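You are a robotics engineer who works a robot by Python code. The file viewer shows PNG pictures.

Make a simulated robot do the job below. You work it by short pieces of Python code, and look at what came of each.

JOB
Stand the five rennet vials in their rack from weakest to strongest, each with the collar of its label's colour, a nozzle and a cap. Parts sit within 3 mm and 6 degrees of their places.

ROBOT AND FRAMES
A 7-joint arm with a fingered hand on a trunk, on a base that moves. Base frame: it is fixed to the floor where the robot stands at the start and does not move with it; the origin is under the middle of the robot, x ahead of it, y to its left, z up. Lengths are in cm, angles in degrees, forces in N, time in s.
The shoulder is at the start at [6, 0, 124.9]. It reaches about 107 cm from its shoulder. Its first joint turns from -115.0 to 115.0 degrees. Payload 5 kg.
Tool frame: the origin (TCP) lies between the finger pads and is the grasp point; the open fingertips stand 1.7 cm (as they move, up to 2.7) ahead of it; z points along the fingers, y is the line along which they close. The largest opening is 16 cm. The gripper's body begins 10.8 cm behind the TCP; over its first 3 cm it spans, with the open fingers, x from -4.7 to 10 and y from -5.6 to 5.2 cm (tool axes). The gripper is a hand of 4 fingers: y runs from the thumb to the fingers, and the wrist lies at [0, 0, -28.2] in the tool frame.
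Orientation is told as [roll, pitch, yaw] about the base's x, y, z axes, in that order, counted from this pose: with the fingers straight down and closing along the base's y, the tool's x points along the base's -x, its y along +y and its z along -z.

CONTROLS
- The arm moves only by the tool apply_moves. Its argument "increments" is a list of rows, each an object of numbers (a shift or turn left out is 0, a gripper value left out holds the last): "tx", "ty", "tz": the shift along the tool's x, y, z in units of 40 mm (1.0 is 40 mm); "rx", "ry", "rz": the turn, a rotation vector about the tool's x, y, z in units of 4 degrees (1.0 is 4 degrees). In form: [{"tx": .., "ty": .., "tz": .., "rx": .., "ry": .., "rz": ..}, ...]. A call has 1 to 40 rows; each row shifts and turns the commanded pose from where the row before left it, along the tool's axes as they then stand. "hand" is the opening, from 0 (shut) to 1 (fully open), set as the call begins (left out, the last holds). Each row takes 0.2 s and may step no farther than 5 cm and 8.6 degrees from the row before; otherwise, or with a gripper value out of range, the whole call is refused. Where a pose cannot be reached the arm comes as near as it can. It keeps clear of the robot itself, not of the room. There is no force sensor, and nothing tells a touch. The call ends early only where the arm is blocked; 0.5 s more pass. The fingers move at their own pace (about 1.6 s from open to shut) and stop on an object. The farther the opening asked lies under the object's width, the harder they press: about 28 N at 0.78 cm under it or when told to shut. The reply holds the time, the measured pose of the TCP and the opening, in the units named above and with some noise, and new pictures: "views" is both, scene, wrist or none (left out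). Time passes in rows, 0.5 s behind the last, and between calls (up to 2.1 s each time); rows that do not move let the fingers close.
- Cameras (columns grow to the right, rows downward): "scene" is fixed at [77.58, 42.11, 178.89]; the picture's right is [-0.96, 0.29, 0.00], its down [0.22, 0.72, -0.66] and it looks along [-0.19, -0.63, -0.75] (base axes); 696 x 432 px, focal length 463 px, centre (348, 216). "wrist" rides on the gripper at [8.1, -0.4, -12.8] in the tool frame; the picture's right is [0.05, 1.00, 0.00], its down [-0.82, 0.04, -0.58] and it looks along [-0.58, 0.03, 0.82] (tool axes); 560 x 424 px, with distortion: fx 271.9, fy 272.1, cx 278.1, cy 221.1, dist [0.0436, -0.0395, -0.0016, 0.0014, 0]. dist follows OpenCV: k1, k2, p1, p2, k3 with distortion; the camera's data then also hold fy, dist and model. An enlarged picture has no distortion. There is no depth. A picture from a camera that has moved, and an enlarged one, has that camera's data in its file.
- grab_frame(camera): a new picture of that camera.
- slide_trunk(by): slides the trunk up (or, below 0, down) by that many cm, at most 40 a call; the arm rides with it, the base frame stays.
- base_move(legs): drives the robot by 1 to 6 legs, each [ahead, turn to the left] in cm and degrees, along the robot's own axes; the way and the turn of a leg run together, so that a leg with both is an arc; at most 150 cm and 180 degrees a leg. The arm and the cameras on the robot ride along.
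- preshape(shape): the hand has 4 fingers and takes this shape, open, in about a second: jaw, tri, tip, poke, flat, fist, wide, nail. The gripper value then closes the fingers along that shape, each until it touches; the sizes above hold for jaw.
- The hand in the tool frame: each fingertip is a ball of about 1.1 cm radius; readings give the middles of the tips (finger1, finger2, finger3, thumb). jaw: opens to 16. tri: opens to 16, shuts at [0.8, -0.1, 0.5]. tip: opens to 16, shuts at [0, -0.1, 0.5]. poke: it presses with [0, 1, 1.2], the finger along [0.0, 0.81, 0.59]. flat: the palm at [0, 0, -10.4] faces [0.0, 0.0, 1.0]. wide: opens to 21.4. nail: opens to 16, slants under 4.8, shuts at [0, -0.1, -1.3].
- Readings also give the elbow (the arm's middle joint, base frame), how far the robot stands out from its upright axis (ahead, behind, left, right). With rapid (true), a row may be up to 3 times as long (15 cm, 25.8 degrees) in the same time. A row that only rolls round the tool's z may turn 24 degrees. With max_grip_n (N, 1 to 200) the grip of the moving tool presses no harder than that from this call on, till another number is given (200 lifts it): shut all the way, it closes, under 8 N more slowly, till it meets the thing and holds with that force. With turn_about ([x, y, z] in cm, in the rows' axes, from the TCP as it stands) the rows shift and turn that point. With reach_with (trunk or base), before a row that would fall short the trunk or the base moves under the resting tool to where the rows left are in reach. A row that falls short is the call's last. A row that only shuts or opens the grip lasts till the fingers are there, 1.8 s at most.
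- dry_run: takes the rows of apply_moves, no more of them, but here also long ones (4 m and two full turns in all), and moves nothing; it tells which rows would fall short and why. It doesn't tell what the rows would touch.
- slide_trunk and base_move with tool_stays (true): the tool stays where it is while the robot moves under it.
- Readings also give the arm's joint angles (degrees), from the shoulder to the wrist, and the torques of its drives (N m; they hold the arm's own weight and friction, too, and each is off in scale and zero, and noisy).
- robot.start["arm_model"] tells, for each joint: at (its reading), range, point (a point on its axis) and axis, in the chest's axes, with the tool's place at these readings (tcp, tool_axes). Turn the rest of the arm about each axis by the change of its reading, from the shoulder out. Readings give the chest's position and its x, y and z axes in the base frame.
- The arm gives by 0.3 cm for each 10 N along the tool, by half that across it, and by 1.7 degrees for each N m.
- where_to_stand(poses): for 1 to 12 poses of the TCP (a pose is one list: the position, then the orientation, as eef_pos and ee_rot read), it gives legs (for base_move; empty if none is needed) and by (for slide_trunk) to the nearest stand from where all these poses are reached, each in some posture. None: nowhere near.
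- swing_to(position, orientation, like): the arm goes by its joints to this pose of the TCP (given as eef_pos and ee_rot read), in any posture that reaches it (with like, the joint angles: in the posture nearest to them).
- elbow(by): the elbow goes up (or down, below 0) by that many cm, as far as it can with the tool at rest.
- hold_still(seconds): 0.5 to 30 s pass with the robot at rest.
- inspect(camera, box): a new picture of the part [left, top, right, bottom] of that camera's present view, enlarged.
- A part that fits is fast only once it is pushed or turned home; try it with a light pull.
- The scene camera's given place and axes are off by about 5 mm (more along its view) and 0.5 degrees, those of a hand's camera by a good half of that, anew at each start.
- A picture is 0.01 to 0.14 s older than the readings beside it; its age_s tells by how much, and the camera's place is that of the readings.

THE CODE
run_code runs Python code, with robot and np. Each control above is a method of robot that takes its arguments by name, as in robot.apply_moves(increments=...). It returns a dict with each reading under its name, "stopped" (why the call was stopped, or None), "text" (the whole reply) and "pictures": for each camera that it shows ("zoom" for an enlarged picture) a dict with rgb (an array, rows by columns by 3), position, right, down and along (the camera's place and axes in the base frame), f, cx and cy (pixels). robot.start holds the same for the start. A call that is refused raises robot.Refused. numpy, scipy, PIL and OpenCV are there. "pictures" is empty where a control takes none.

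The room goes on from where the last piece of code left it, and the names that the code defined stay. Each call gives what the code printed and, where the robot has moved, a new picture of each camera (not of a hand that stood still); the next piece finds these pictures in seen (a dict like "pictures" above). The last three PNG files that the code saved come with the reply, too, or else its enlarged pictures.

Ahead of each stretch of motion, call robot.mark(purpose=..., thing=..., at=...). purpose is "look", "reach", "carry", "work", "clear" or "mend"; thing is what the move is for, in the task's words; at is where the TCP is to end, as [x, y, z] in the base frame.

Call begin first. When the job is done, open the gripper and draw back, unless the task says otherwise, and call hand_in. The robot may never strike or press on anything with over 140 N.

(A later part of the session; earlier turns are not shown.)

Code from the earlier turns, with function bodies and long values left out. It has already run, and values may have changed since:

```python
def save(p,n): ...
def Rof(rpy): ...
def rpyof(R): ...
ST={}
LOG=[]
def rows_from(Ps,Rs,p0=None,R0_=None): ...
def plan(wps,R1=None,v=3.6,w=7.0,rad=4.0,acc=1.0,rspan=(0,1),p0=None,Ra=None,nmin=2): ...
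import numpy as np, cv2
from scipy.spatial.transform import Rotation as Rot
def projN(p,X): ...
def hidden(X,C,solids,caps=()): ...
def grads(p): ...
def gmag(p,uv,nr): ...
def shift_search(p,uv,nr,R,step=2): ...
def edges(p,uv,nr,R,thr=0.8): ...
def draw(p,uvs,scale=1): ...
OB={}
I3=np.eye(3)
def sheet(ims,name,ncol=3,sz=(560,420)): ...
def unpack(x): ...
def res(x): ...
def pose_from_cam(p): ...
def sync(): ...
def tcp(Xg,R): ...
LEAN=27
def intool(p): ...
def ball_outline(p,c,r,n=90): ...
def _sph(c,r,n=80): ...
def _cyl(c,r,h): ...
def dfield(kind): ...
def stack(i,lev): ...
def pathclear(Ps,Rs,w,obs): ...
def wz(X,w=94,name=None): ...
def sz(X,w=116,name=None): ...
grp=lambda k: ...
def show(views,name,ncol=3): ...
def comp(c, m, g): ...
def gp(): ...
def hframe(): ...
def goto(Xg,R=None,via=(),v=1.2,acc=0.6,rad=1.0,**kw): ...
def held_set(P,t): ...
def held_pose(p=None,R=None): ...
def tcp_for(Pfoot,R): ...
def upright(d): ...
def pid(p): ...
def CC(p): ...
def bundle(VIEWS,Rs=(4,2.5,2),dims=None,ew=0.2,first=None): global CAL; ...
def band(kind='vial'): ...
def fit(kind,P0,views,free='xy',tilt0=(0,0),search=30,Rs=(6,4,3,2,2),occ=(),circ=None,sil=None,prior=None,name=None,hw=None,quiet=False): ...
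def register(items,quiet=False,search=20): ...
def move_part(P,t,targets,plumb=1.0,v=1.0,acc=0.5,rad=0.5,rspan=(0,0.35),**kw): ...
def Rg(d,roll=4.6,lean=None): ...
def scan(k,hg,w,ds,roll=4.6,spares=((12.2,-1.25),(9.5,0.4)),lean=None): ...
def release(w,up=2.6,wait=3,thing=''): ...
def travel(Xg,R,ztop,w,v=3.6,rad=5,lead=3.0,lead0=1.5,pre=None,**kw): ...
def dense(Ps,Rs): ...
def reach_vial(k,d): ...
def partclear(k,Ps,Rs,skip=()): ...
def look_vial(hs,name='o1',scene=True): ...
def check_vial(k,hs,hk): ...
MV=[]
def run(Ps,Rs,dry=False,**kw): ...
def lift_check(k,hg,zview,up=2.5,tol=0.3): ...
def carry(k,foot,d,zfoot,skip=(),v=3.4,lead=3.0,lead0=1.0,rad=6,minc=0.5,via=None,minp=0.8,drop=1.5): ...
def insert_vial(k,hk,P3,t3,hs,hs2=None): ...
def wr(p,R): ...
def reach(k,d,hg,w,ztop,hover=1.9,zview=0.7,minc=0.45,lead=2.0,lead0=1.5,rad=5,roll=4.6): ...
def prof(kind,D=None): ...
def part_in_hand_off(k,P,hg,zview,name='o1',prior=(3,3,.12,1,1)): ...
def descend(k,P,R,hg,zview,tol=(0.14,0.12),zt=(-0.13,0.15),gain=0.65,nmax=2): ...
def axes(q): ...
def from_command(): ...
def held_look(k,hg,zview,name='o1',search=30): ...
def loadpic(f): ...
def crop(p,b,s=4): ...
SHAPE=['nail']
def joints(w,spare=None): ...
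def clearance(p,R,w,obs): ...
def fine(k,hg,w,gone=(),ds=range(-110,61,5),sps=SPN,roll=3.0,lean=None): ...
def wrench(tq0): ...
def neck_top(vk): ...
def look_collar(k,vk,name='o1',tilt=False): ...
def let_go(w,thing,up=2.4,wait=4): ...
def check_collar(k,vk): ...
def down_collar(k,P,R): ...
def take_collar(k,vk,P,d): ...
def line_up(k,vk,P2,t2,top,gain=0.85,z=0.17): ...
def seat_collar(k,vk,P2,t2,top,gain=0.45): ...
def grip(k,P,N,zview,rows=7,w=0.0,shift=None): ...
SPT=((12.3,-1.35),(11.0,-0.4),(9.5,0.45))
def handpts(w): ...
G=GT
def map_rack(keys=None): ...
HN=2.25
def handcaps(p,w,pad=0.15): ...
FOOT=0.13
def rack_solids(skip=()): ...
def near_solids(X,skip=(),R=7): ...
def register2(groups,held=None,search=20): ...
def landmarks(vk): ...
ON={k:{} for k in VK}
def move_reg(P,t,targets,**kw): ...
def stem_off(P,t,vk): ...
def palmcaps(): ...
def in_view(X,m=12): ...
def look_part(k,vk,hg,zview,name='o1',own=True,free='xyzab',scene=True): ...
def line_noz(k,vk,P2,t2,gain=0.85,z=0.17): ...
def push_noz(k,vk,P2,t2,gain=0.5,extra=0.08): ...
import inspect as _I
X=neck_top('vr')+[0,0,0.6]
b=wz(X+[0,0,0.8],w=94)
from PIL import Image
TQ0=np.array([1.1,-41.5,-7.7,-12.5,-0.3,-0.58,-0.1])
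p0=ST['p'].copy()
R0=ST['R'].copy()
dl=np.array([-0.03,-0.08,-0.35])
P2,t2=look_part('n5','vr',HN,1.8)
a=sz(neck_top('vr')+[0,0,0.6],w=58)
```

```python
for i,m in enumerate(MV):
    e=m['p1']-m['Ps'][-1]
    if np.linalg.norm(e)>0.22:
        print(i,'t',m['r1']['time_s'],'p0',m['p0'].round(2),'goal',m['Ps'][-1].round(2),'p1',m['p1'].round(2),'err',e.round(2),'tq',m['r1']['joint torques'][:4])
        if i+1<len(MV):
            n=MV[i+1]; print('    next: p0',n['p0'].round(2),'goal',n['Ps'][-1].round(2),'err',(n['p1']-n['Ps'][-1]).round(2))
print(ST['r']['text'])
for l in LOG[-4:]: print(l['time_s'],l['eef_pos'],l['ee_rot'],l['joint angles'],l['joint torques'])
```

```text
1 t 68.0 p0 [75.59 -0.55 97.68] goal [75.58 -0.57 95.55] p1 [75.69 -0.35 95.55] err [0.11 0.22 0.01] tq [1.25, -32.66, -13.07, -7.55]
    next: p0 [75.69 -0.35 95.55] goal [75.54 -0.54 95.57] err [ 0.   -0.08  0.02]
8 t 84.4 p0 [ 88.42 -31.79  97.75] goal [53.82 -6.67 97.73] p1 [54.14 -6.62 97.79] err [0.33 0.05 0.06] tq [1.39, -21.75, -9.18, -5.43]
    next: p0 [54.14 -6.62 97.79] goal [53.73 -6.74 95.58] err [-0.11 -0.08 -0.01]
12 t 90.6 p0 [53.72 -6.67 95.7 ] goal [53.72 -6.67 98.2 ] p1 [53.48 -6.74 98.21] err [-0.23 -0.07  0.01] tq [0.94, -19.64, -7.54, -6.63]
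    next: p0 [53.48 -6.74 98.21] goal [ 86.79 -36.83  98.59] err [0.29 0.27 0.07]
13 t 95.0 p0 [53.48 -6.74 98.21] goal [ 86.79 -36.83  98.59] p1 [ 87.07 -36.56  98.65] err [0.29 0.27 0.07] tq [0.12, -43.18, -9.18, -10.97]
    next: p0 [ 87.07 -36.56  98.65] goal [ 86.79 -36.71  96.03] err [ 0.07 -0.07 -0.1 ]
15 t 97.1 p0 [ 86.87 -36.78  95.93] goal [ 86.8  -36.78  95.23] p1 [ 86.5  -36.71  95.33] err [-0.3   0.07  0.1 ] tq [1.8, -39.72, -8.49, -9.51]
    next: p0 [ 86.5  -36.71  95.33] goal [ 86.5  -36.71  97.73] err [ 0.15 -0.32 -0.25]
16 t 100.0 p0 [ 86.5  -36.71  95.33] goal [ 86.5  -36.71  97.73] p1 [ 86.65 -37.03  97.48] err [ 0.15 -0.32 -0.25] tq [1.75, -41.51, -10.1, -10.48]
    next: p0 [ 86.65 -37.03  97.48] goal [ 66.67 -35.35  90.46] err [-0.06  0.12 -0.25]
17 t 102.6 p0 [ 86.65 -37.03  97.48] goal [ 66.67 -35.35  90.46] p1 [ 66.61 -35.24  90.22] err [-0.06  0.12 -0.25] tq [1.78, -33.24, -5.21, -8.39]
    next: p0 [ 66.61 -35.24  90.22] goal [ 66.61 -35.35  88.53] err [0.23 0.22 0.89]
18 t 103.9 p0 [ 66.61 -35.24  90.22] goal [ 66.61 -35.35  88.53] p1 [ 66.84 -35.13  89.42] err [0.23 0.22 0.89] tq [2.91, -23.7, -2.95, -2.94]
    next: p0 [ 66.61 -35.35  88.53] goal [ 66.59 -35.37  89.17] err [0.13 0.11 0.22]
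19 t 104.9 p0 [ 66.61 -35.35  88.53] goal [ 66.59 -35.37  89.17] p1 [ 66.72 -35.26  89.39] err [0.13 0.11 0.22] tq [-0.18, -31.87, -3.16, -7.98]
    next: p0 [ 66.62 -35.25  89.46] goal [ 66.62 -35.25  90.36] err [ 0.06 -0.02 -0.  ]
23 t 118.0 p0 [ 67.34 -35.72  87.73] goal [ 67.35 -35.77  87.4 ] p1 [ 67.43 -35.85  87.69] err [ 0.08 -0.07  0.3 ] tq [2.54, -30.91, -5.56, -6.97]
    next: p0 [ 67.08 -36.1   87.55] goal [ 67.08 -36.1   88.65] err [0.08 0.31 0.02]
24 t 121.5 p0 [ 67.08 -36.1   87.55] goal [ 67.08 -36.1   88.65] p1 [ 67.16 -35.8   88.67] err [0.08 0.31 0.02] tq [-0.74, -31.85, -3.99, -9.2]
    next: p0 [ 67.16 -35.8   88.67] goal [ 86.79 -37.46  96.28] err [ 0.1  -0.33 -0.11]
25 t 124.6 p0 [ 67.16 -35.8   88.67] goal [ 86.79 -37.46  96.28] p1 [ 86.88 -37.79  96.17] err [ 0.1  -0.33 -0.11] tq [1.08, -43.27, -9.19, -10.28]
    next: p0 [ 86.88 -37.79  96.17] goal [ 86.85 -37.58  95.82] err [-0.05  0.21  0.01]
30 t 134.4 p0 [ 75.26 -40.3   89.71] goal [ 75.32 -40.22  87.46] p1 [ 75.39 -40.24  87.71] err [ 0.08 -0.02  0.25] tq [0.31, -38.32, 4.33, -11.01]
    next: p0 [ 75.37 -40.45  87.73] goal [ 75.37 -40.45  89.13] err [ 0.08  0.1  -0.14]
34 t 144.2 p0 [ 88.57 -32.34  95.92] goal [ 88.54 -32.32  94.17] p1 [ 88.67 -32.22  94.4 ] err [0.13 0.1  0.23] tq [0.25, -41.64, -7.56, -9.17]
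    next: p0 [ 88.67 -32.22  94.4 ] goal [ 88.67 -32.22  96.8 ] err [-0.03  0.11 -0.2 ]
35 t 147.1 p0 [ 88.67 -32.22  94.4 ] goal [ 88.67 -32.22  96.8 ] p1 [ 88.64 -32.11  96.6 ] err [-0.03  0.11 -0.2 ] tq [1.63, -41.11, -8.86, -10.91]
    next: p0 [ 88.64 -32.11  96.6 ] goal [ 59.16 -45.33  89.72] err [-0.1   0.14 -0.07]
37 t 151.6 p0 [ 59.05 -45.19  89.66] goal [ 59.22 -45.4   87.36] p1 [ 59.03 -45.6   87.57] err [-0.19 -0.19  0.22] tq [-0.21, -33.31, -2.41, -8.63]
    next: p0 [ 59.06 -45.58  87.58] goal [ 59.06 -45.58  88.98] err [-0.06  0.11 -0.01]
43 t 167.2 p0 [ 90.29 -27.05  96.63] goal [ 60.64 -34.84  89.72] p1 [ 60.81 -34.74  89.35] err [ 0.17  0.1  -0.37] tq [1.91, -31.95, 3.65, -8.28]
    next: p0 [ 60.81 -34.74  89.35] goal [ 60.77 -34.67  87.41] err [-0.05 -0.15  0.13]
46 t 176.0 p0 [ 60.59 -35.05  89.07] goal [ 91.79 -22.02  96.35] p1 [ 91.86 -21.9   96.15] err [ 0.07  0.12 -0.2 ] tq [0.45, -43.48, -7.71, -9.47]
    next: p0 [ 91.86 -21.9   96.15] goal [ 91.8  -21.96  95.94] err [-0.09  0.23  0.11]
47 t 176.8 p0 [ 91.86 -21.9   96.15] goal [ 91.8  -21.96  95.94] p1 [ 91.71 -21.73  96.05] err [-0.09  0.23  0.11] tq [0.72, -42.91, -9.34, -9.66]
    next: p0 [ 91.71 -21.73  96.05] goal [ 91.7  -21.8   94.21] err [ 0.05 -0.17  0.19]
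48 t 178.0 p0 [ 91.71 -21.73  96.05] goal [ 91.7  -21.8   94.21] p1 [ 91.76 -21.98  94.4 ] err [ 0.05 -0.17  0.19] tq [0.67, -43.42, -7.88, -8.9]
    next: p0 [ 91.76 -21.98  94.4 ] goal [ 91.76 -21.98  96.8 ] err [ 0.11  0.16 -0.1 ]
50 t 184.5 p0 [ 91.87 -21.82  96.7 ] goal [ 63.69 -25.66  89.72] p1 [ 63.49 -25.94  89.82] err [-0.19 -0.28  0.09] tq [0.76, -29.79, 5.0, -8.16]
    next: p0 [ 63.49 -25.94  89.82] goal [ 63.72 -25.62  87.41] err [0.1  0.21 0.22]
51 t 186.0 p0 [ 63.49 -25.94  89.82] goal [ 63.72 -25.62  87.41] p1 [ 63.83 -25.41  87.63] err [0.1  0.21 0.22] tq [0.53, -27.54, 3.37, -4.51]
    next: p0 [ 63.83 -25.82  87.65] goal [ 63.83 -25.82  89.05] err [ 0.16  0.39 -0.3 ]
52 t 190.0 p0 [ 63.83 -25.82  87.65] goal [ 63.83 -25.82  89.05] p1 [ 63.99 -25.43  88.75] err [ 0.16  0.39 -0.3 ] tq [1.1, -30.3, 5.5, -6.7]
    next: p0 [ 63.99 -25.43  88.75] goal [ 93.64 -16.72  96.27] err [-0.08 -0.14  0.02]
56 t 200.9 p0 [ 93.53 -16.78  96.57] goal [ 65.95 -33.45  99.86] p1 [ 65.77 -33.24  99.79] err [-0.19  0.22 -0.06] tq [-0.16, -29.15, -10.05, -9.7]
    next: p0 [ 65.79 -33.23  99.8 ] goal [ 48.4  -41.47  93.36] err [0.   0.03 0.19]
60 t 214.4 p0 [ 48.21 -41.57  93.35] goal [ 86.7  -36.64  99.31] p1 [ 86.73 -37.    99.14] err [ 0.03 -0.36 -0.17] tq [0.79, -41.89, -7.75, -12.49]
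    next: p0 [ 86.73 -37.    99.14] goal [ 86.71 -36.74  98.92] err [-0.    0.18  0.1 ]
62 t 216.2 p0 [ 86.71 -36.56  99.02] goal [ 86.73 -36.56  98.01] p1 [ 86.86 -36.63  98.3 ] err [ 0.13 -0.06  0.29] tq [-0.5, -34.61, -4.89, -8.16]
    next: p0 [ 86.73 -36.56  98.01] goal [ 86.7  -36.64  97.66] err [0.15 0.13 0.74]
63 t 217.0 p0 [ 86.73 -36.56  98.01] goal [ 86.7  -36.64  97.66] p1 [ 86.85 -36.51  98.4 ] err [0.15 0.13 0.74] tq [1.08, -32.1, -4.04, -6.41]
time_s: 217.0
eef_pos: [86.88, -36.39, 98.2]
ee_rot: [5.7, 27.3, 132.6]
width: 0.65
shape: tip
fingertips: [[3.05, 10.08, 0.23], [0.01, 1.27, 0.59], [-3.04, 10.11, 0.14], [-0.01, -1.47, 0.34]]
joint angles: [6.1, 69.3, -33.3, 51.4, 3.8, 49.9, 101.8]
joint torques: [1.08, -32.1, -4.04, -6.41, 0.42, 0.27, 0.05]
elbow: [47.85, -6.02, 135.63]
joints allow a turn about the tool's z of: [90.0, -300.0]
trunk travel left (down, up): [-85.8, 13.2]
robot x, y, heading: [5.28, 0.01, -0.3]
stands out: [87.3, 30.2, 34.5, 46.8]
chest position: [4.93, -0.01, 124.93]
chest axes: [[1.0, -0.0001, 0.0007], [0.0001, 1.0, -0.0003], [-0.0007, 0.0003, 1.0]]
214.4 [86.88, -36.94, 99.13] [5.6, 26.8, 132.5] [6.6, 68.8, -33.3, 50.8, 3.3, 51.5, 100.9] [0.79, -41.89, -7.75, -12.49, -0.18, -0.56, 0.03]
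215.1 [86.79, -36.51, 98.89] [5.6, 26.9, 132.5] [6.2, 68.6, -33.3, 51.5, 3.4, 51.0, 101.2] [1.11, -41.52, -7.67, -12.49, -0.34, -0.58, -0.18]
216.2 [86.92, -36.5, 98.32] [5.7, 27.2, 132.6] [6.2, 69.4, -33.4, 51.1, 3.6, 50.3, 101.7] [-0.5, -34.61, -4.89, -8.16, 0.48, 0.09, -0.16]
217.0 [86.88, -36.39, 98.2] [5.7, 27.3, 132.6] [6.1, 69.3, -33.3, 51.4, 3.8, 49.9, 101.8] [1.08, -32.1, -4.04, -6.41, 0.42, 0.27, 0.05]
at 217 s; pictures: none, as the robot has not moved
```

```python
from_command()
p0=ST['p'].copy(); R0=ST['R'].copy(); dl=np.array([-0.02,-0.08,-0.6])
run(np.array([p0+dl*u for u in (0.3,0.6,0.85,1.0)]),[R0]*4)
print('force',wrench(TQ0)[0].round(2),wrench(TQ0)[1][0].sum().round(1),ST['r']['fingertips'],ST['r']['eef_pos'])
P2,t2=look_part('n5','vr',HN,1.8); print('flange - seat',P2-neck_top('vr')-[0,0,FOOT])
a=sz(neck_top('vr')+[0,0,0.6],w=58); Image.fromarray(a['rgb']).resize((1044,648),Image.LANCZOS).save('a.png')
```

```text
n 4 err [0.157 0.084 0.656] [-0.397 -0.332  0.175] w 0.64 q [6.3, 69.9, -33.3, 51.0, 3.9, 49.6, 101.9]
force [ 0.35 10.81  4.7   7.08  0.92  1.18  0.1 ] 15.0 [[3.05, 10.08, 0.23], [-0.03, 1.4, 0.61], [-3.04, 10.11, 0.14], [-0.01, -1.47, 0.34]] [86.98, -36.49, 97.69]
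reg [-0.02 -0.    0.    0.01  0.01  0.05] [(124, 0.75), (356, 0.26)]
noz tilt [-0.3  0.1] med 0.56 in tool [-0.036  0.113  0.534]
scene says [ 0.036 -0.123] [28] [0.31]
flange - seat [ 0.029  0.018 -0.273]
at 218 s; pictures: scene, wrist, o1.png, a.png
```

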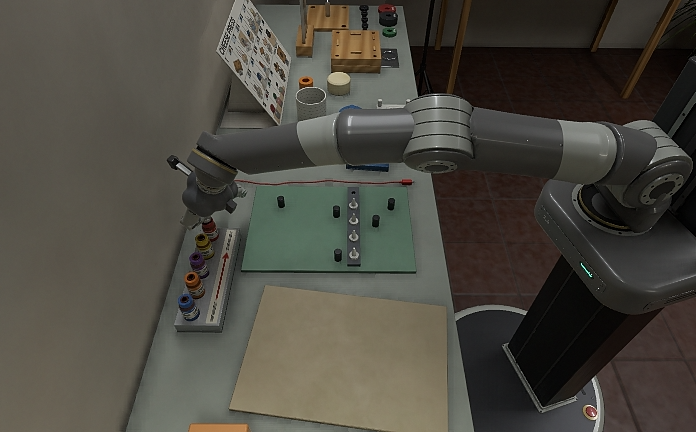

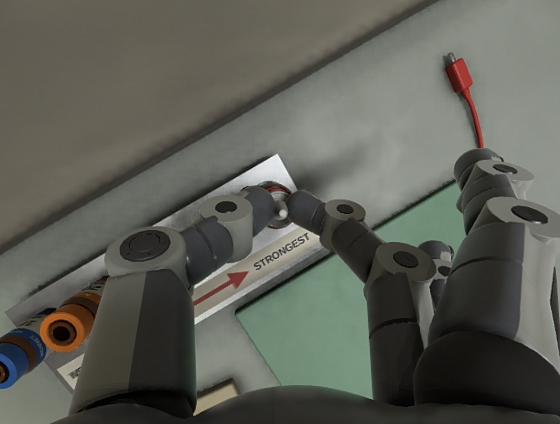

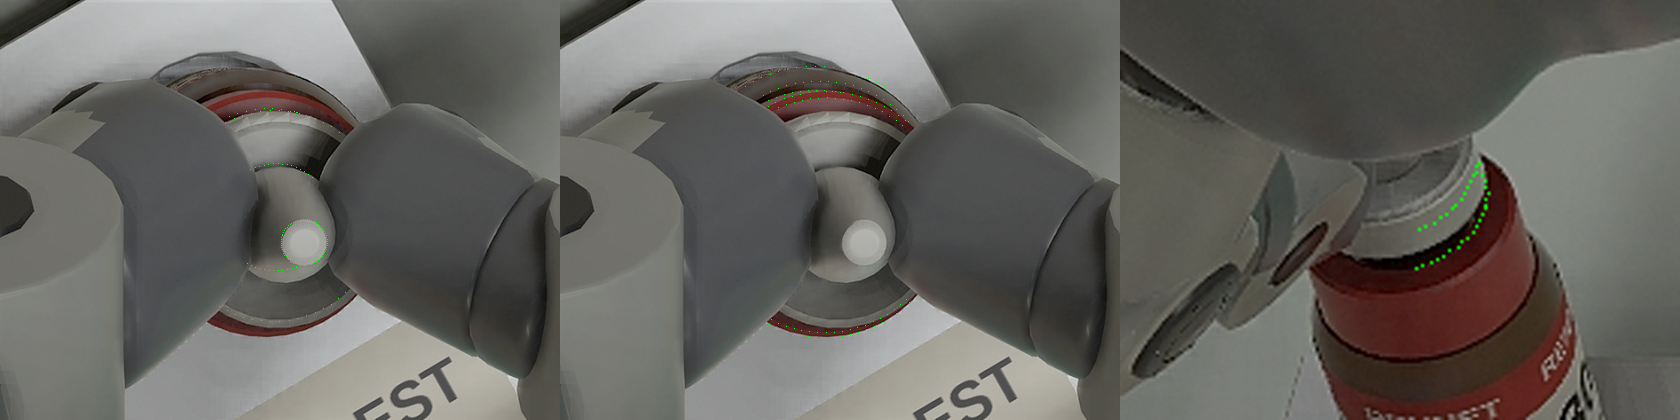

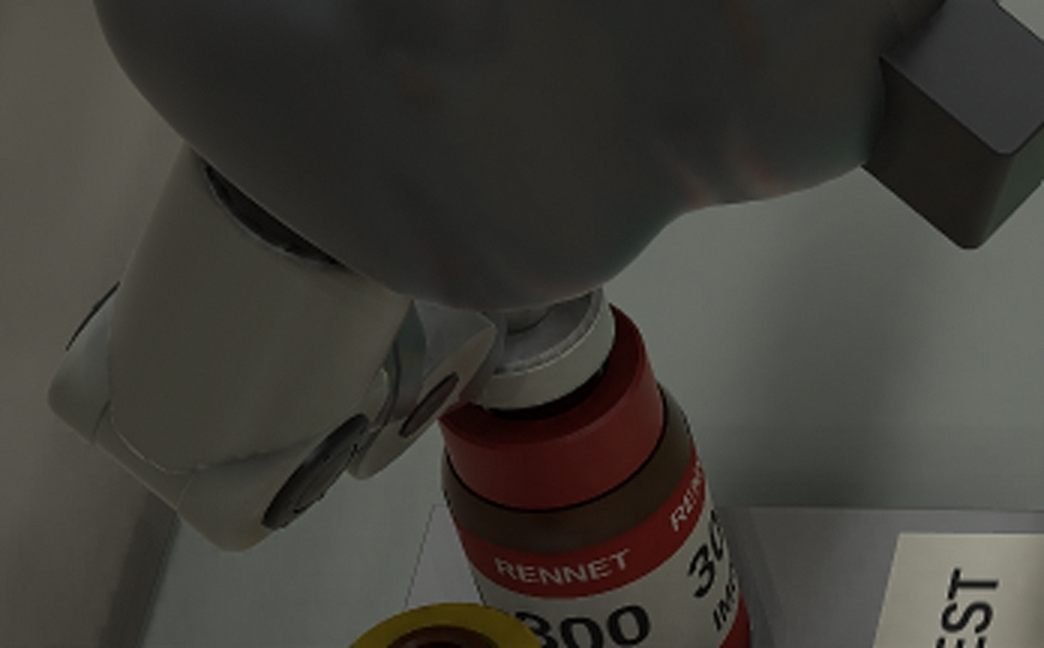

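```python
def noz_height(vk,z0=0.25,name='o2',xy=None,hand=True):
    nt=neck_top(vk); s_=sz(nt+[0,0,0.6]); best=[]
    P0=nt+[0,0,z0] if xy is None else np.r_[xy,nt[2]+z0]
    for dz in (-0.2,0,0.2):
        P,_=fit('noz',P0+[0,0,dz],[s_],'xyz',circ=[1,2],sil=[1],search=0,Rs=(4,3,2,2),quiet=True,prior=[.03,.03,1,1,1])
        best.append((ST['fit']['med'][0],P,ST['ims'][0],ST['fit']['n'][0]))
    for b in best: print('  foot-neck',(b[1]-nt).round(3),'med',round(b[0],2),b[3])
    m,P,im,_=min(best,key=lambda b:b[0]); u=projN(CC(s_),P).astype(int)
    Image.fromarray(cv2.resize(np.array(im)[max(u[1]-70,0):u[1]+70,max(u[0]-93,0):u[0]+93],(930,700),interpolation=cv2.INTER_CUBIC)).save(name+'.png')
    return P
Pn=noz_height('vr'); print(prof('noz'))
```

```text
foot-neck [0.003 0.    0.298] med 0.43 29
  foot-neck [0.003 0.    0.3  ] med 0.52 29
  foot-neck [0.002 0.    0.302] med 0.52 29
[[0.    0.   ]
 [1.146 0.   ]
 [1.146 0.666]
 [1.066 0.746]
 [0.581 0.746]
 [0.214 3.229]
 [0.    3.229]]
at 218 s; pictures: o2.png
```

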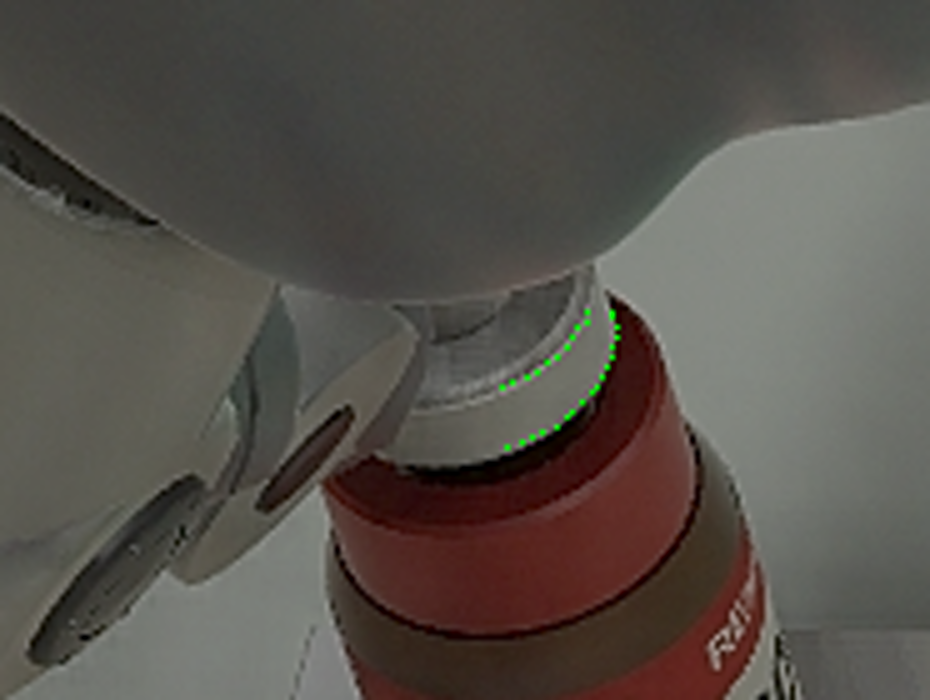

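```python
def press_more(dz,lat=(0,0),n=4,**kw):
    from_command(); p0=ST['p'].copy(); R0=ST['R'].copy(); dl=np.r_[lat,-dz]
    run(np.array([p0+dl*u for u in np.sin(np.linspace(0,np.pi/2,n+1)[1:])]),[R0]*n,**kw)
    w=wrench(TQ0); print('force',w[0].round(2),w[1][0].sum().round(1),ST['r']['fingertips'][1],ST['r']['fingertips'][3],ST['r']['eef_pos'])
press_more(0.6,(-0.02,-0.06))
Pn=noz_height('vr',0.15)
a=sz(neck_top('vr')+[0,0,0.6],w=58); Image.fromarray(a['rgb']).resize((1044,648),Image.LANCZOS).save('a.png')
b=wz(neck_top('vr')+[0,0,1.0]); save(b,'b.png')
```

```text
n 4 err [0.185 0.152 1.114] [-0.359 -0.669  0.208] w 0.59 q [6.4, 70.2, -33.2, 51.0, 4.1, 49.2, 102.1]
force [-0.03 15.83  5.76  9.51  1.22  1.75  0.1 ] 21.2 [-0.03, 1.4, 0.61] [-0.01, -1.47, 0.34] [87.02, -36.51, 97.52]
  foot-neck [0.003 0.    0.118] med 0.39 29
  foot-neck [0.003 0.    0.121] med 0.4 29
  foot-neck [-0.001 -0.     0.369] med 0.78 17
at 219 s; pictures: scene, wrist, o2.png, a.png, b.png
```

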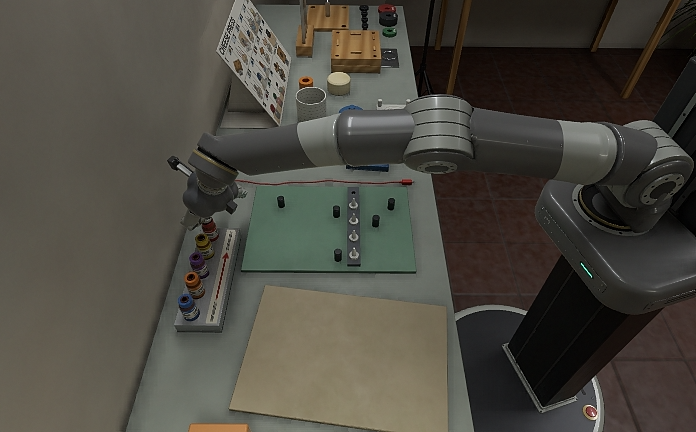

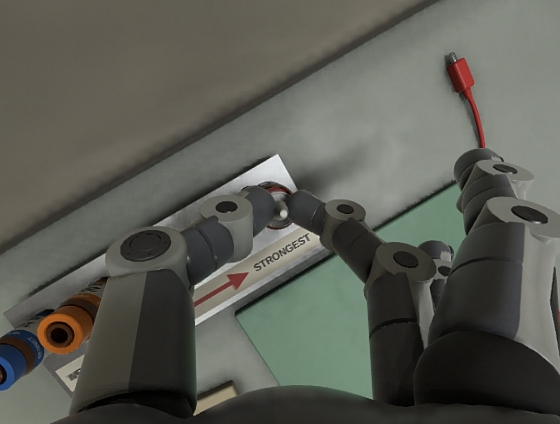

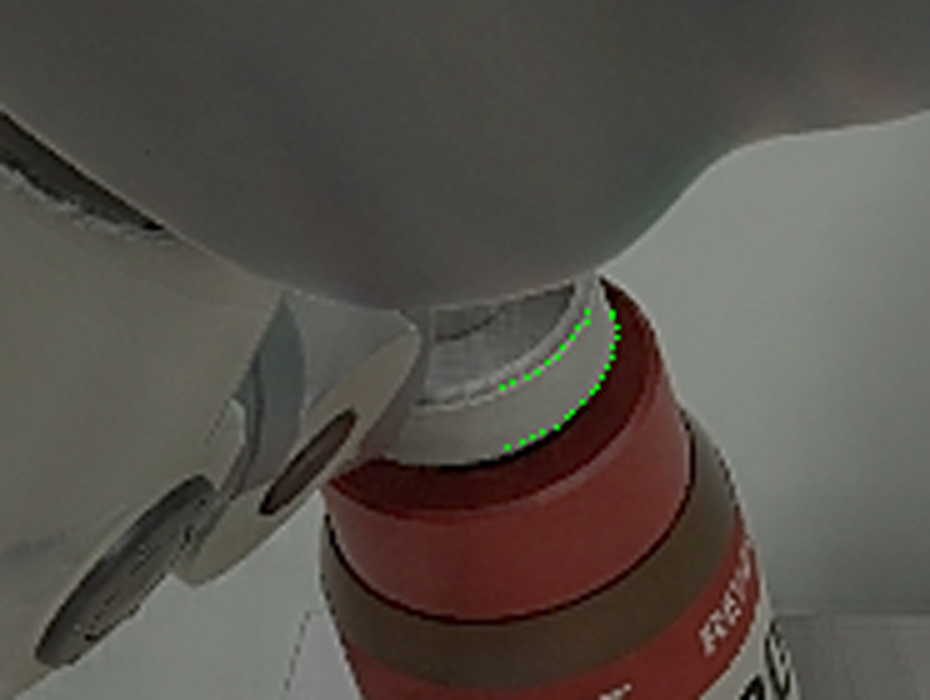

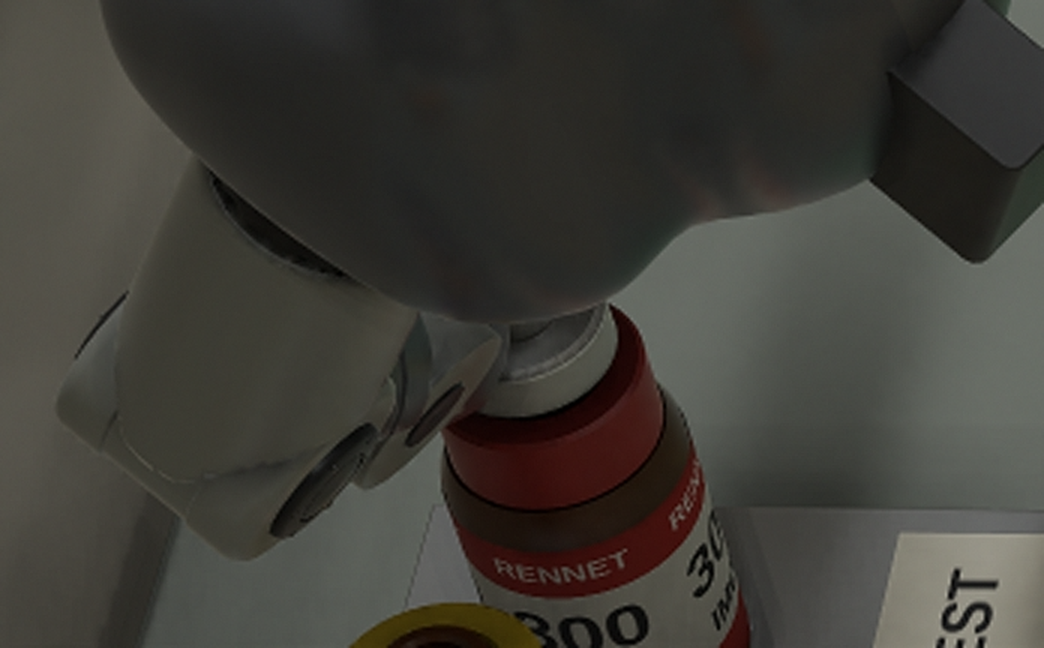

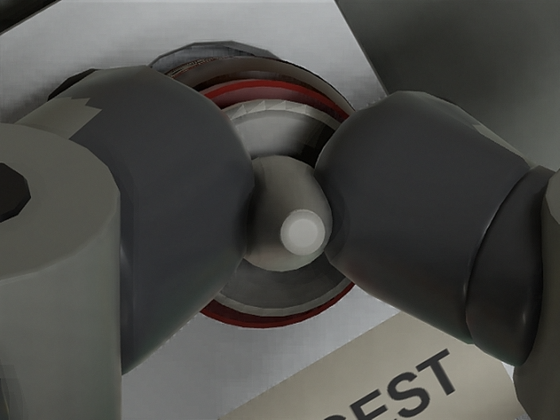

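```python
def vial_lift(vk,name='o2'):
    """height of the collar (it rides on the vial) and of the nozzle on it, from the scene camera"""
    c='c'+vk[1]; s_=sz(neck_top(vk)); out=[]
    for dz in (0,0.25,0.5):
        try: P,_=fit('collar',OB[c][1]+[0,0,dz],[s_],'xyz',circ=[2,3],sil=[2],search=0,Rs=(4,3,2,2),quiet=True,prior=[.05,.05,1,1,1],occ=[(prof('noz'),neck_top(vk)+[0,0,FOOT+dz],I3)])
        except RuntimeError: continue
        out.append((ST['fit']['med'][0]/max(ST['fit']['inl'][0],.1),P,ST['ims'][0])); print('  collar moved',(P-OB[c][1]).round(2),np.round(ST['fit']['med'],2),ST['fit']['n'])
    a=sz(neck_top(vk)+[0,0,0.6],w=58); Image.fromarray(a['rgb']).resize((1044,648),Image.LANCZOS).save(name+'.png')
    return min(out,key=lambda b:b[0])[1]-OB[c][1]
pm,Rm=ST['p'].copy(),ST['R'].copy(); from_command()
tgt=np.r_[ST['p'][:2]+[0.17,0.13],pm[2]+0.5]
robot.mark(purpose='work',thing='light pull on the nozzle of the red vial',at=tgt.tolist())
Ps,Rs=plan([tgt],Rm,v=0.6,acc=0.4,nmin=3); run(Ps,Rs)
print('force',wrench(TQ0)[0].round(2),ST['r']['fingertips'][1],ST['r']['fingertips'][3],ST['r']['eef_pos'])
print(vial_lift('vr'))
b=wz(neck_top('vr')+[0,0,1.0]); save(b,'b.png')
```

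```text
n 4 err [ 0.141 -0.092 -0.09 ] [0.258 0.014 0.038] w 0.47 q [6.3, 69.3, -33.0, 51.7, 4.3, 49.2, 101.7]
force [ 0.02 -0.65 -0.66 -0.18 -0.1   0.02  0.11] [0.04, 1.31, 0.67] [0.04, -1.63, 0.49] [87.03, -36.61, 97.94]
  collar moved [0.01 0.   0.16] [0.75] [66]
  collar moved [0.04 0.   0.23] [0.98] [66]
  collar moved [0.04 0.01 0.24] [0.94] [66]
[0.014 0.001 0.159]
at 220 s; pictures: scene, wrist, o2.png, b.png
```

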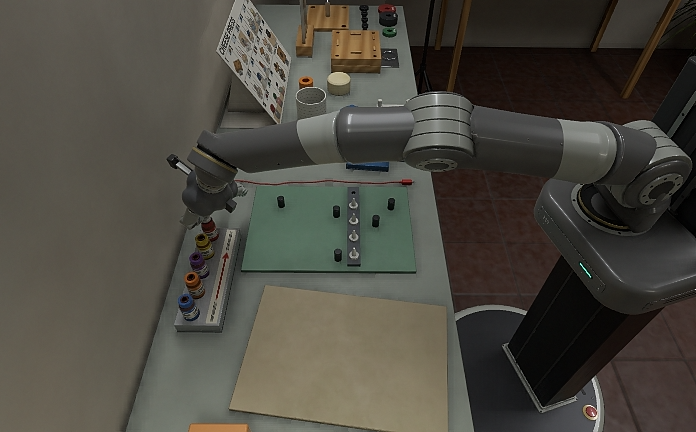

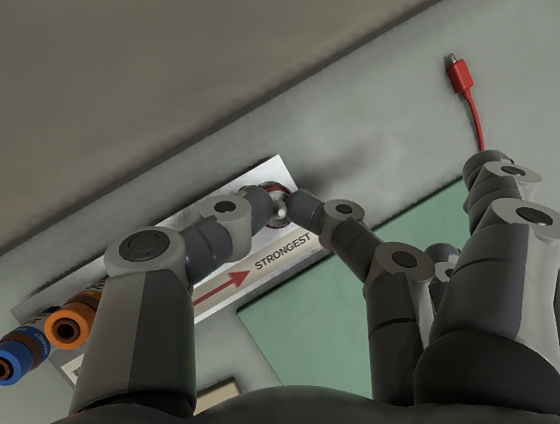

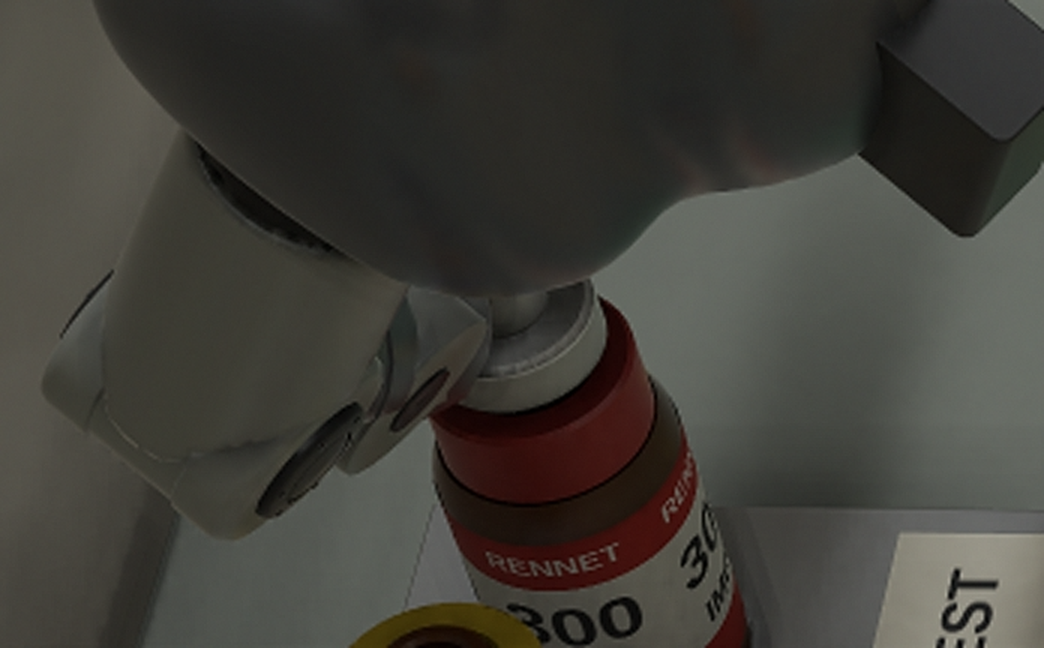

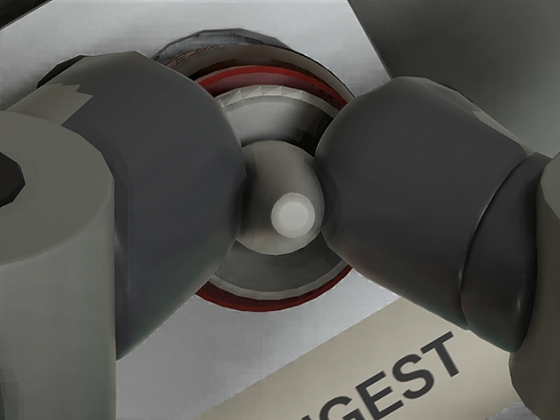

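```python
from_command(); p0=ST['p'].copy()
run(np.array([p0+[-0.03,0.02,-0.22]]),[ST['R']])
print('force',wrench(TQ0)[0].round(2))
let_go(2.0,'nozzle on the red vial',up=3.2,wait=3)
OB['n5'][1]=neck_top('vr')+[0,0,FOOT]; ON['vr']['noz']='n5'
print(vial_lift('vr'))
```

```text
n 1 err [ 0.279 -0.018 -0.138] [ 0.267  0.061 -0.004] w 0.62 q [6.3, 69.6, -33.0, 51.5, 4.3, 49.1, 101.8]
force [-0.25  0.56 -0.95 -0.08  0.14  0.07  0.01]
n 7 err [-0.121  0.118  0.069] [-0.029 -0.033  0.115] w 1.82 q [5.9, 66.9, -33.6, 52.1, 3.5, 51.4, 100.4]
  collar moved [ 0.04  0.   -0.02] [0.37] [97]
  collar moved [ 0.04  0.   -0.02] [0.4] [97]
  collar moved [0.02 0.   0.68] [0.85] [57]
[ 0.037  0.004 -0.021]
at 224 s; pictures: scene, wrist, o2.png
```

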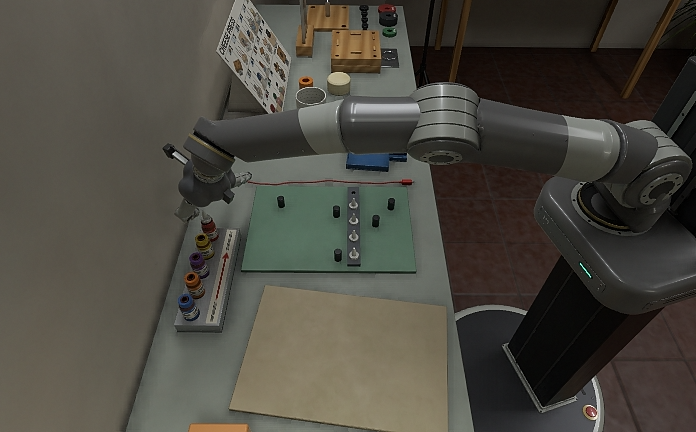

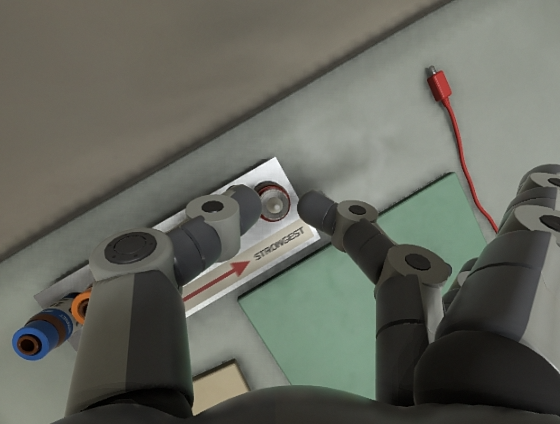

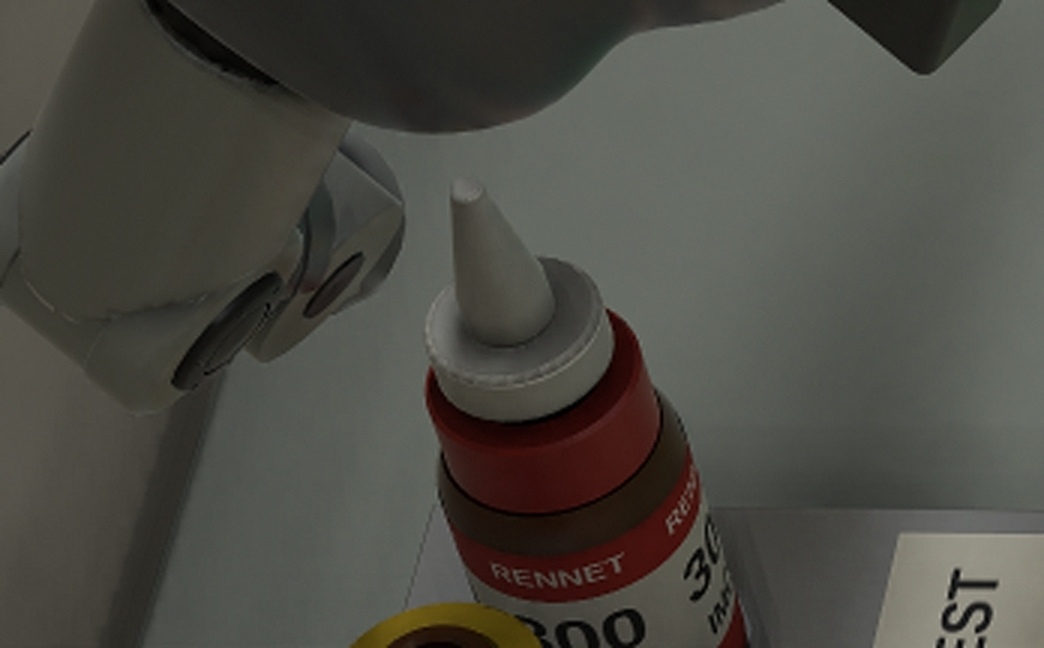

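```python
s_=sz(neck_top('vr')+[0,0,0.6])
Pn,tn=fit('noz',OB['n5'][1],[s_],'xyz',search=3,prior=[.05,.05,1,1,1],name='o1'); print(Pn-neck_top('vr'))
map_rack()
OB['n5'][1]=neck_top('vr')+[0,0,FOOT]
for k in ['n1','n2','n3','n4']: print(k,OB[k][1])
fine('n4',HN,2.0,(),ds=range(-110,21,5),sps=SPT,roll=4.6)
fine('n3',HN,2.0,('n4',),ds=range(-110,21,5),sps=SPT,roll=4.6)
fine('n2',HN,2.0,('n4','n3'),ds=range(-110,21,5),sps=SPT,roll=4.6)
fine('n1',HN,2.0,('n4','n3','n2'),ds=range(-110,21,5),sps=SPT,roll=4.6)
print([ (m['r1']['time_s'],m['Ps'][-1].round(2),(m['p1']-m['Ps'][-1]).round(2)) for m in MV[55:62]])
```

```text
noz P [ 86.905 -36.921  95.181] tilt [0. 0.] d [ 0.073  0.009 -0.07 ] sd [0.02 0.05 0.06] med [0.42] n [245]
[0.073 0.009 0.06 ]
vb moved [-0.002 -0.001] off hole [0.059 0.078] collar-vial [-0.079 -0.036] 0.31 [0.19]
vo moved [-0.004  0.001] off hole [-0.09  -0.055] collar-vial [0.044 0.057] 0.27 [0.2]
vp moved [0.001 0.002] off hole [0.168 0.011] collar-vial [-0.034  0.019] 0.26 [0.18]
vy moved [-0.001  0.008] off hole [ 0.043 -0.085] collar-vial [0.009 0.071] 0.25 [0.2]
vr moved [0.069 0.059] off hole [-0.034  0.12 ] collar-vial [-0.023  0.05 ] 0.17 [0.26]
n1 [ 55.062 -21.292  88.132]
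n2 [ 53.424 -26.442  88.132]
n3 [ 51.786 -31.588  88.132]
n4 [ 50.154 -36.738  88.132]
n4 -110:1.5n3 -105:1.6 -100:1.8 -95:1.9 -90:2.0 -85:1.9 -80:1.7 -75:1.6 -70:1.5 -65:1.4k2 -60:1.2k2 -55:1.1k2 -50:1.0k2 -45:1.0k2 -40:0.8k2 -35:0.8k2 -30:0.8k2 -25:0.8k2 -20:0.8k2 -15:0.7k2 -10:0.7k2 -5:0.7k2 0:0.7k2 5:0.9k2 10:0.7n2 15:0.3n2 20:0.4n2
n3 -110:1.5n2 -105:1.4k3 -100:1.2k3 -95:0.9k3 -90:0.7k3 -85:0.5k3 -80:0.5k3 -75:0.5k3 -70:0.7k3 -65:0.9k3 -60:1.0k2 -55:1.2k3 -50:1.3k3 -45:1.4k3 -40:1.4k3 -35:1.6 -30:1.7 -25:1.8 -20:1.9 -15:1.9 -10:1.7 -5:1.5k1 0:1.5 5:1.3n1 10:0.7n1 15:0.3n1 20:0.0k1
n2 -110:0.0k2 -105:0.0k2 -100:0.0k2 -95:0.0k2 -90:0.0k2 -85:0.3k2 -80:0.8k2 -75:1.4k2 -70:2.0 -65:2.6 -60:2.9 -55:2.6 -50:2.4 -45:2.3 -40:2.2 -35:2.2 -30:2.3 -25:2.3 -20:2.1 -15:1.9 -10:1.8 -5:1.8 0:1.7 5:1.4k1 10:1.1k1 15:1.1k1 20:1.0k1
n1 -110:0.9k1 -105:0.7k1 -100:0.5k1 -95:0.4k1 -90:0.3k1 -85:0.3k1 -80:0.2k1 -75:0.0k1 -70:0.0k1 -65:0.0k1 -60:0.0k1 -55:0.0k1 -50:0.0k1 -45:0.0k1 -40:0.1k1 -35:0.2k1 -30:0.2k1 -25:0.3k1 -20:0.5k1 -15:0.7k1 -10:0.8k1 -5:1.0k1 0:1.2k1 5:1.4k1 10:1.6 15:1.8 20:2.0
[(198.0, array([ 93.42, -16.74,  96.44]), array([ 0.12, -0.04,  0.13])), (200.9, array([ 65.95, -33.45,  99.86]), array([-0.19,  0.22, -0.06])), (204.5, array([ 48.4 , -41.47,  93.36]), array([0.  , 0.03, 0.19])), (206.5, array([ 48.36, -41.54,  90.89]), array([ 0.01,  0.04, -0.09])), (210.2, array([ 48.36, -41.49,  93.23]), array([-0.16, -0.09,  0.12])), (214.4, array([ 86.7 , -36.64,  99.31]), array([ 0.03, -0.36, -0.17])), (215.1, array([ 86.71, -36.74,  98.92]), array([-0.  ,  0.18,  0.1 ]))]
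at 224 s; pictures: o1.png
```

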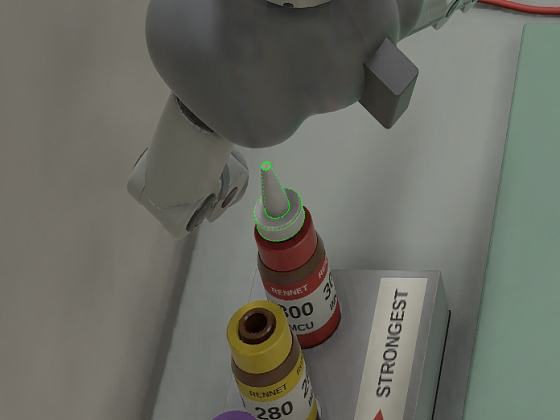

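```python
print({k:v[1].round(2) for k,v in OB.items() if k[0]=='k'},G,SHAPE,SPT,LEAN)
R=Rg(-50,4.6); p=tcp(OB['n1'][1]+[0,0,HN],R); X=np.vstack(handpts(2.0)); W=X@R.T+p
dd=np.hypot(*(W[:,:2]-OB['k1'][1][:2]).T)+np.maximum(W[:,2]-90.1,0); i=np.argsort(dd)[:5]; print(X[i],W[i])
```

```text
{'k1': array([ 58.72, -22.46,  87.  ]), 'k2': array([ 55.07, -36.07,  87.  ]), 'k3': array([ 46.34, -30.04,  87.  ]), 'k4': array([ 40.42, -34.41,  87.  ]), 'k5': array([ 68.12, -43.68,  87.  ])} [ 0.165 -0.08   0.615] ['tip'] ((12.3, -1.35), (11.0, -0.4), (9.5, 0.45)) 27
[[-0.548  3.201  0.655]
 [-0.475  2.88   0.981]
 [-0.027  3.206  0.935]
 [-0.082  3.717  0.286]
 [-0.335  3.53   0.207]] [[ 58.204 -22.473  90.287]
 [ 57.946 -22.211  90.005]
 [ 58.312 -21.892  90.274]
 [ 58.711 -22.31   90.867]
 [ 58.485 -22.536  90.808]]
at 224 s; pictures: none, as the robot has not moved
```

```python
import types,dis
def gl(code):
    s={i.argval for i in dis.get_instructions(code) if i.opname=='LOAD_GLOBAL'}
    for c in code.co_consts:
        if isinstance(c,types.CodeType): s|=gl(c)
    return s
_mine={'X','a','b','f','p0','R0','dl','i','m','e','n','l','k','tgt','pm','Rm','Ps','Rs','s_','R','p','W','dd','Pn','tn','P2','t2'}
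USED={}
for _n,_f in list(globals().items()):
    if isinstance(_f,types.FunctionType) and _f.__globals__ is globals():
        for _g in gl(_f.__code__): USED.setdefault(_g,[]).append(_n)
print({g:USED[g] for g in _mine if g in USED})
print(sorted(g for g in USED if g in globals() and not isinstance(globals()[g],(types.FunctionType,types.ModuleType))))
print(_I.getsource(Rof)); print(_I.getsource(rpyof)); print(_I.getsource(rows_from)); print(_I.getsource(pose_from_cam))
```

```text
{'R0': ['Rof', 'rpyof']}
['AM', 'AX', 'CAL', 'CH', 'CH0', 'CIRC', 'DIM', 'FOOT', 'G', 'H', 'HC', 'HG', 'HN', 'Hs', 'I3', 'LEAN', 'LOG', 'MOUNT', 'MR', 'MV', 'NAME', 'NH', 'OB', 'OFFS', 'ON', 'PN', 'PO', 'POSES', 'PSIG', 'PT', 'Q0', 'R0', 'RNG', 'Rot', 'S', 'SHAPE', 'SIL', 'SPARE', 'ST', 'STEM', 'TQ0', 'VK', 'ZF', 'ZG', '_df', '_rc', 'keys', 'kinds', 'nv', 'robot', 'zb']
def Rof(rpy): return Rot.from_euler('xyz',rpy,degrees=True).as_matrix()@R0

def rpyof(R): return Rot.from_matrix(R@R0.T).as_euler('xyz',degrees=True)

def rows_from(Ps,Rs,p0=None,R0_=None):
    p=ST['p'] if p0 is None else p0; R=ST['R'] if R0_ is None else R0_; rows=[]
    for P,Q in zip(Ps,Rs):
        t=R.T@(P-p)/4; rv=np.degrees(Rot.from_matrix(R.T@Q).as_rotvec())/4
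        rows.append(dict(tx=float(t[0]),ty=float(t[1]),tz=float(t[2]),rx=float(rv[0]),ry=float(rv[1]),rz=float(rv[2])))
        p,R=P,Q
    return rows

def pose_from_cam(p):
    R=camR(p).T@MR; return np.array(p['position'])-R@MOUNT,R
at 224 s; pictures: none, as the robot has not moved
```

```python
R0=np.diag([-1.,1,-1])
print(rpyof(ST['R']),ST['r']['ee_rot'],np.degrees(Rot.from_matrix(ST['R'].T@Rof(ST['r']['ee_rot'])).magnitude()))
fine('n4',HN,2.0,(),ds=range(-100,-19,5),sps=SPT,roll=4.6)
fine('n1',HN,2.0,(),ds=range(-100,-19,5),sps=SPT,roll=4.6)
fine('n2',HN,2.0,('n4','n1'),ds=range(-100,-19,5),sps=SPT,roll=4.6)
fine('n3',HN,2.0,('n4','n1'),ds=range(-100,-19,5),sps=SPT,roll=4.6)
fine('n3',HN,2.0,('n4','n1','n2'),ds=range(-100,-19,5),sps=SPT,roll=4.6)
fine('n2',HN,2.0,('n4','n1','n3'),ds=range(-100,-19,5),sps=SPT,roll=4.6)
fine('n4',HN,2.0,('n2','n1','n3'),ds=range(-100,-19,5),sps=SPT,roll=4.6)
```

```text
[  5.262  27.394 132.636] [5.1, 27.4, 132.6] 0.14933973698904146
n4 -100:0.0k4 -95:0.0k4 -90:0.0k4 -85:0.0k4 -80:0.0k4 -75:0.0k4 -70:0.3k4 -65:0.7k4 -60:0.9n3 -55:0.7n3 -50:0.3n3 -45:0.0n3 -40:0.1n3 -35:0.3n3 -30:0.5n3 -25:0.6n3 -20:0.7n3
n1 -100:0.0k1 -95:0.0k1 -90:0.0k1 -85:0.0k1 -80:0.1k1 -75:0.1k1 -70:0.2k1 -65:0.4k1 -60:0.6k1 -55:0.8k1 -50:1.1k1 -45:1.3n3 -40:0.5k3 -35:0.0k3 -30:0.0k3 -25:0.0k3 -20:0.3k3
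n2 -100:2.0 -95:1.7 -90:1.4k1 -85:1.2k1 -80:1.1k1 -75:1.1k1 -70:1.2k1 -65:1.4k3 -60:0.8k3 -55:0.3k3 -50:0.0k3 -45:0.0k3 -40:0.0k3 -35:0.2k3 -30:0.5k3 -25:0.6k3 -20:1.0k3
n3 -100:1.3k3 -95:1.2k3 -90:1.0k3 -85:0.9k3 -80:0.9k3 -75:1.0k3 -70:0.1k4 -65:0.0k4 -60:0.0k4 -55:0.0k4 -50:0.3k4 -45:0.0n2 -40:0.1n2 -35:0.3n2 -30:0.5n2 -25:0.6n2 -20:0.7n2
n3 -100:1.3k3 -95:1.2k3 -90:1.0k3 -85:0.9k3 -80:0.9k3 -75:1.0k3 -70:0.1k4 -65:0.0k4 -60:0.0k4 -55:0.0k4 -50:0.3k4 -45:1.0k4 -40:1.4k4 -35:1.9 -30:2.5 -25:2.7 -20:2.5
n2 -100:2.0 -95:1.7 -90:1.4k1 -85:1.2k1 -80:1.1k1 -75:1.1k1 -70:1.2k1 -65:1.4k3 -60:0.8k3 -55:0.3k3 -50:0.0k3 -45:0.0k3 -40:0.0k3 -35:0.2k3 -30:0.5k3 -25:0.6k3 -20:1.0k3
n4 -100:0.0k4 -95:0.0k4 -90:0.0k4 -85:0.0k4 -80:0.0k4 -75:0.0k4 -70:0.3k4 -65:0.7k4 -60:0.9k2 -55:1.0k2 -50:1.2k2 -45:1.3k2 -40:1.4k2 -35:1.6 -30:1.8 -25:2.0 -20:2.2
at 224 s; pictures: none, as the robot has not moved
```

```python
def pick_noz_go(k,d,ztop=96.0):
    return reach(k,d,HN,2.0,ztop,hover=2.4,zview=1.8,minc=0.5,lead=2.0,lead0=1.5,rad=5)
PK,RK=pick_noz_go('n1',-47)
```

```text
clear (1.15, 'n1', 44)
15 every row is in reach
n 15 err [ 0.203  0.003 -0.202] [-0.168 -0.072 -0.155] w 1.88 q [-12.5, 37.4, -30.1, 132.6, 20.5, -6.9, 109.7]
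noz P [ 55.168 -21.343  88.092] tilt [0. 0.] d [ 0.106 -0.051 -0.039] sd [0.01 0.01 0.07] med [0.41] n [203]
off [-0.028  0.106 -2.239]
at 227 s; pictures: scene, wrist, o1.png
```

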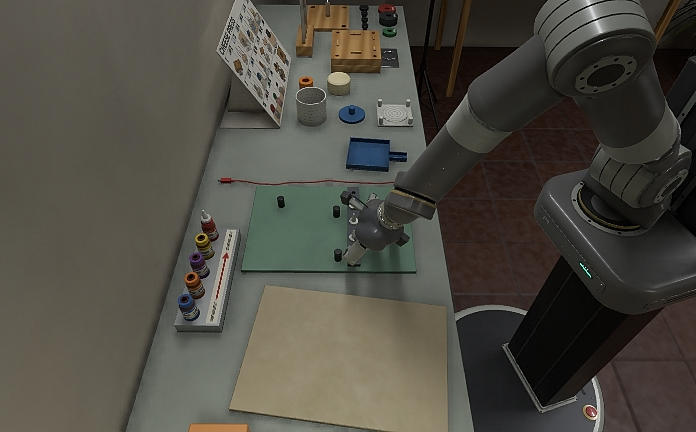

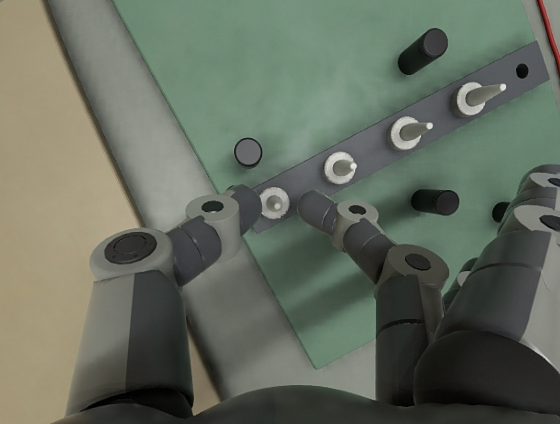

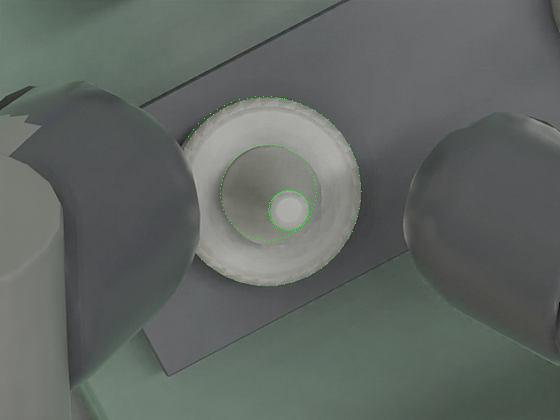

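```python
PK=descend('n1',PK,RK,HN,1.8,tol=(0.13,0.16),zt=(-0.15,0.2))
```

```text
n 4 err [-0.227  0.096  0.09 ] [-0.261 -0.019 -0.044] w 1.88 q [-9.8, 40.5, -27.0, 132.1, 20.2, -10.6, 112.4]
noz P [ 55.045 -21.287  88.114] tilt [0. 0.] d [-0.122  0.056 -0.018] sd [0.01 0.01 0.07] med [0.48] n [210]
off [ 0.099 -0.051 -0.07 ]
at 228 s; pictures: scene, wrist, o1.png
```

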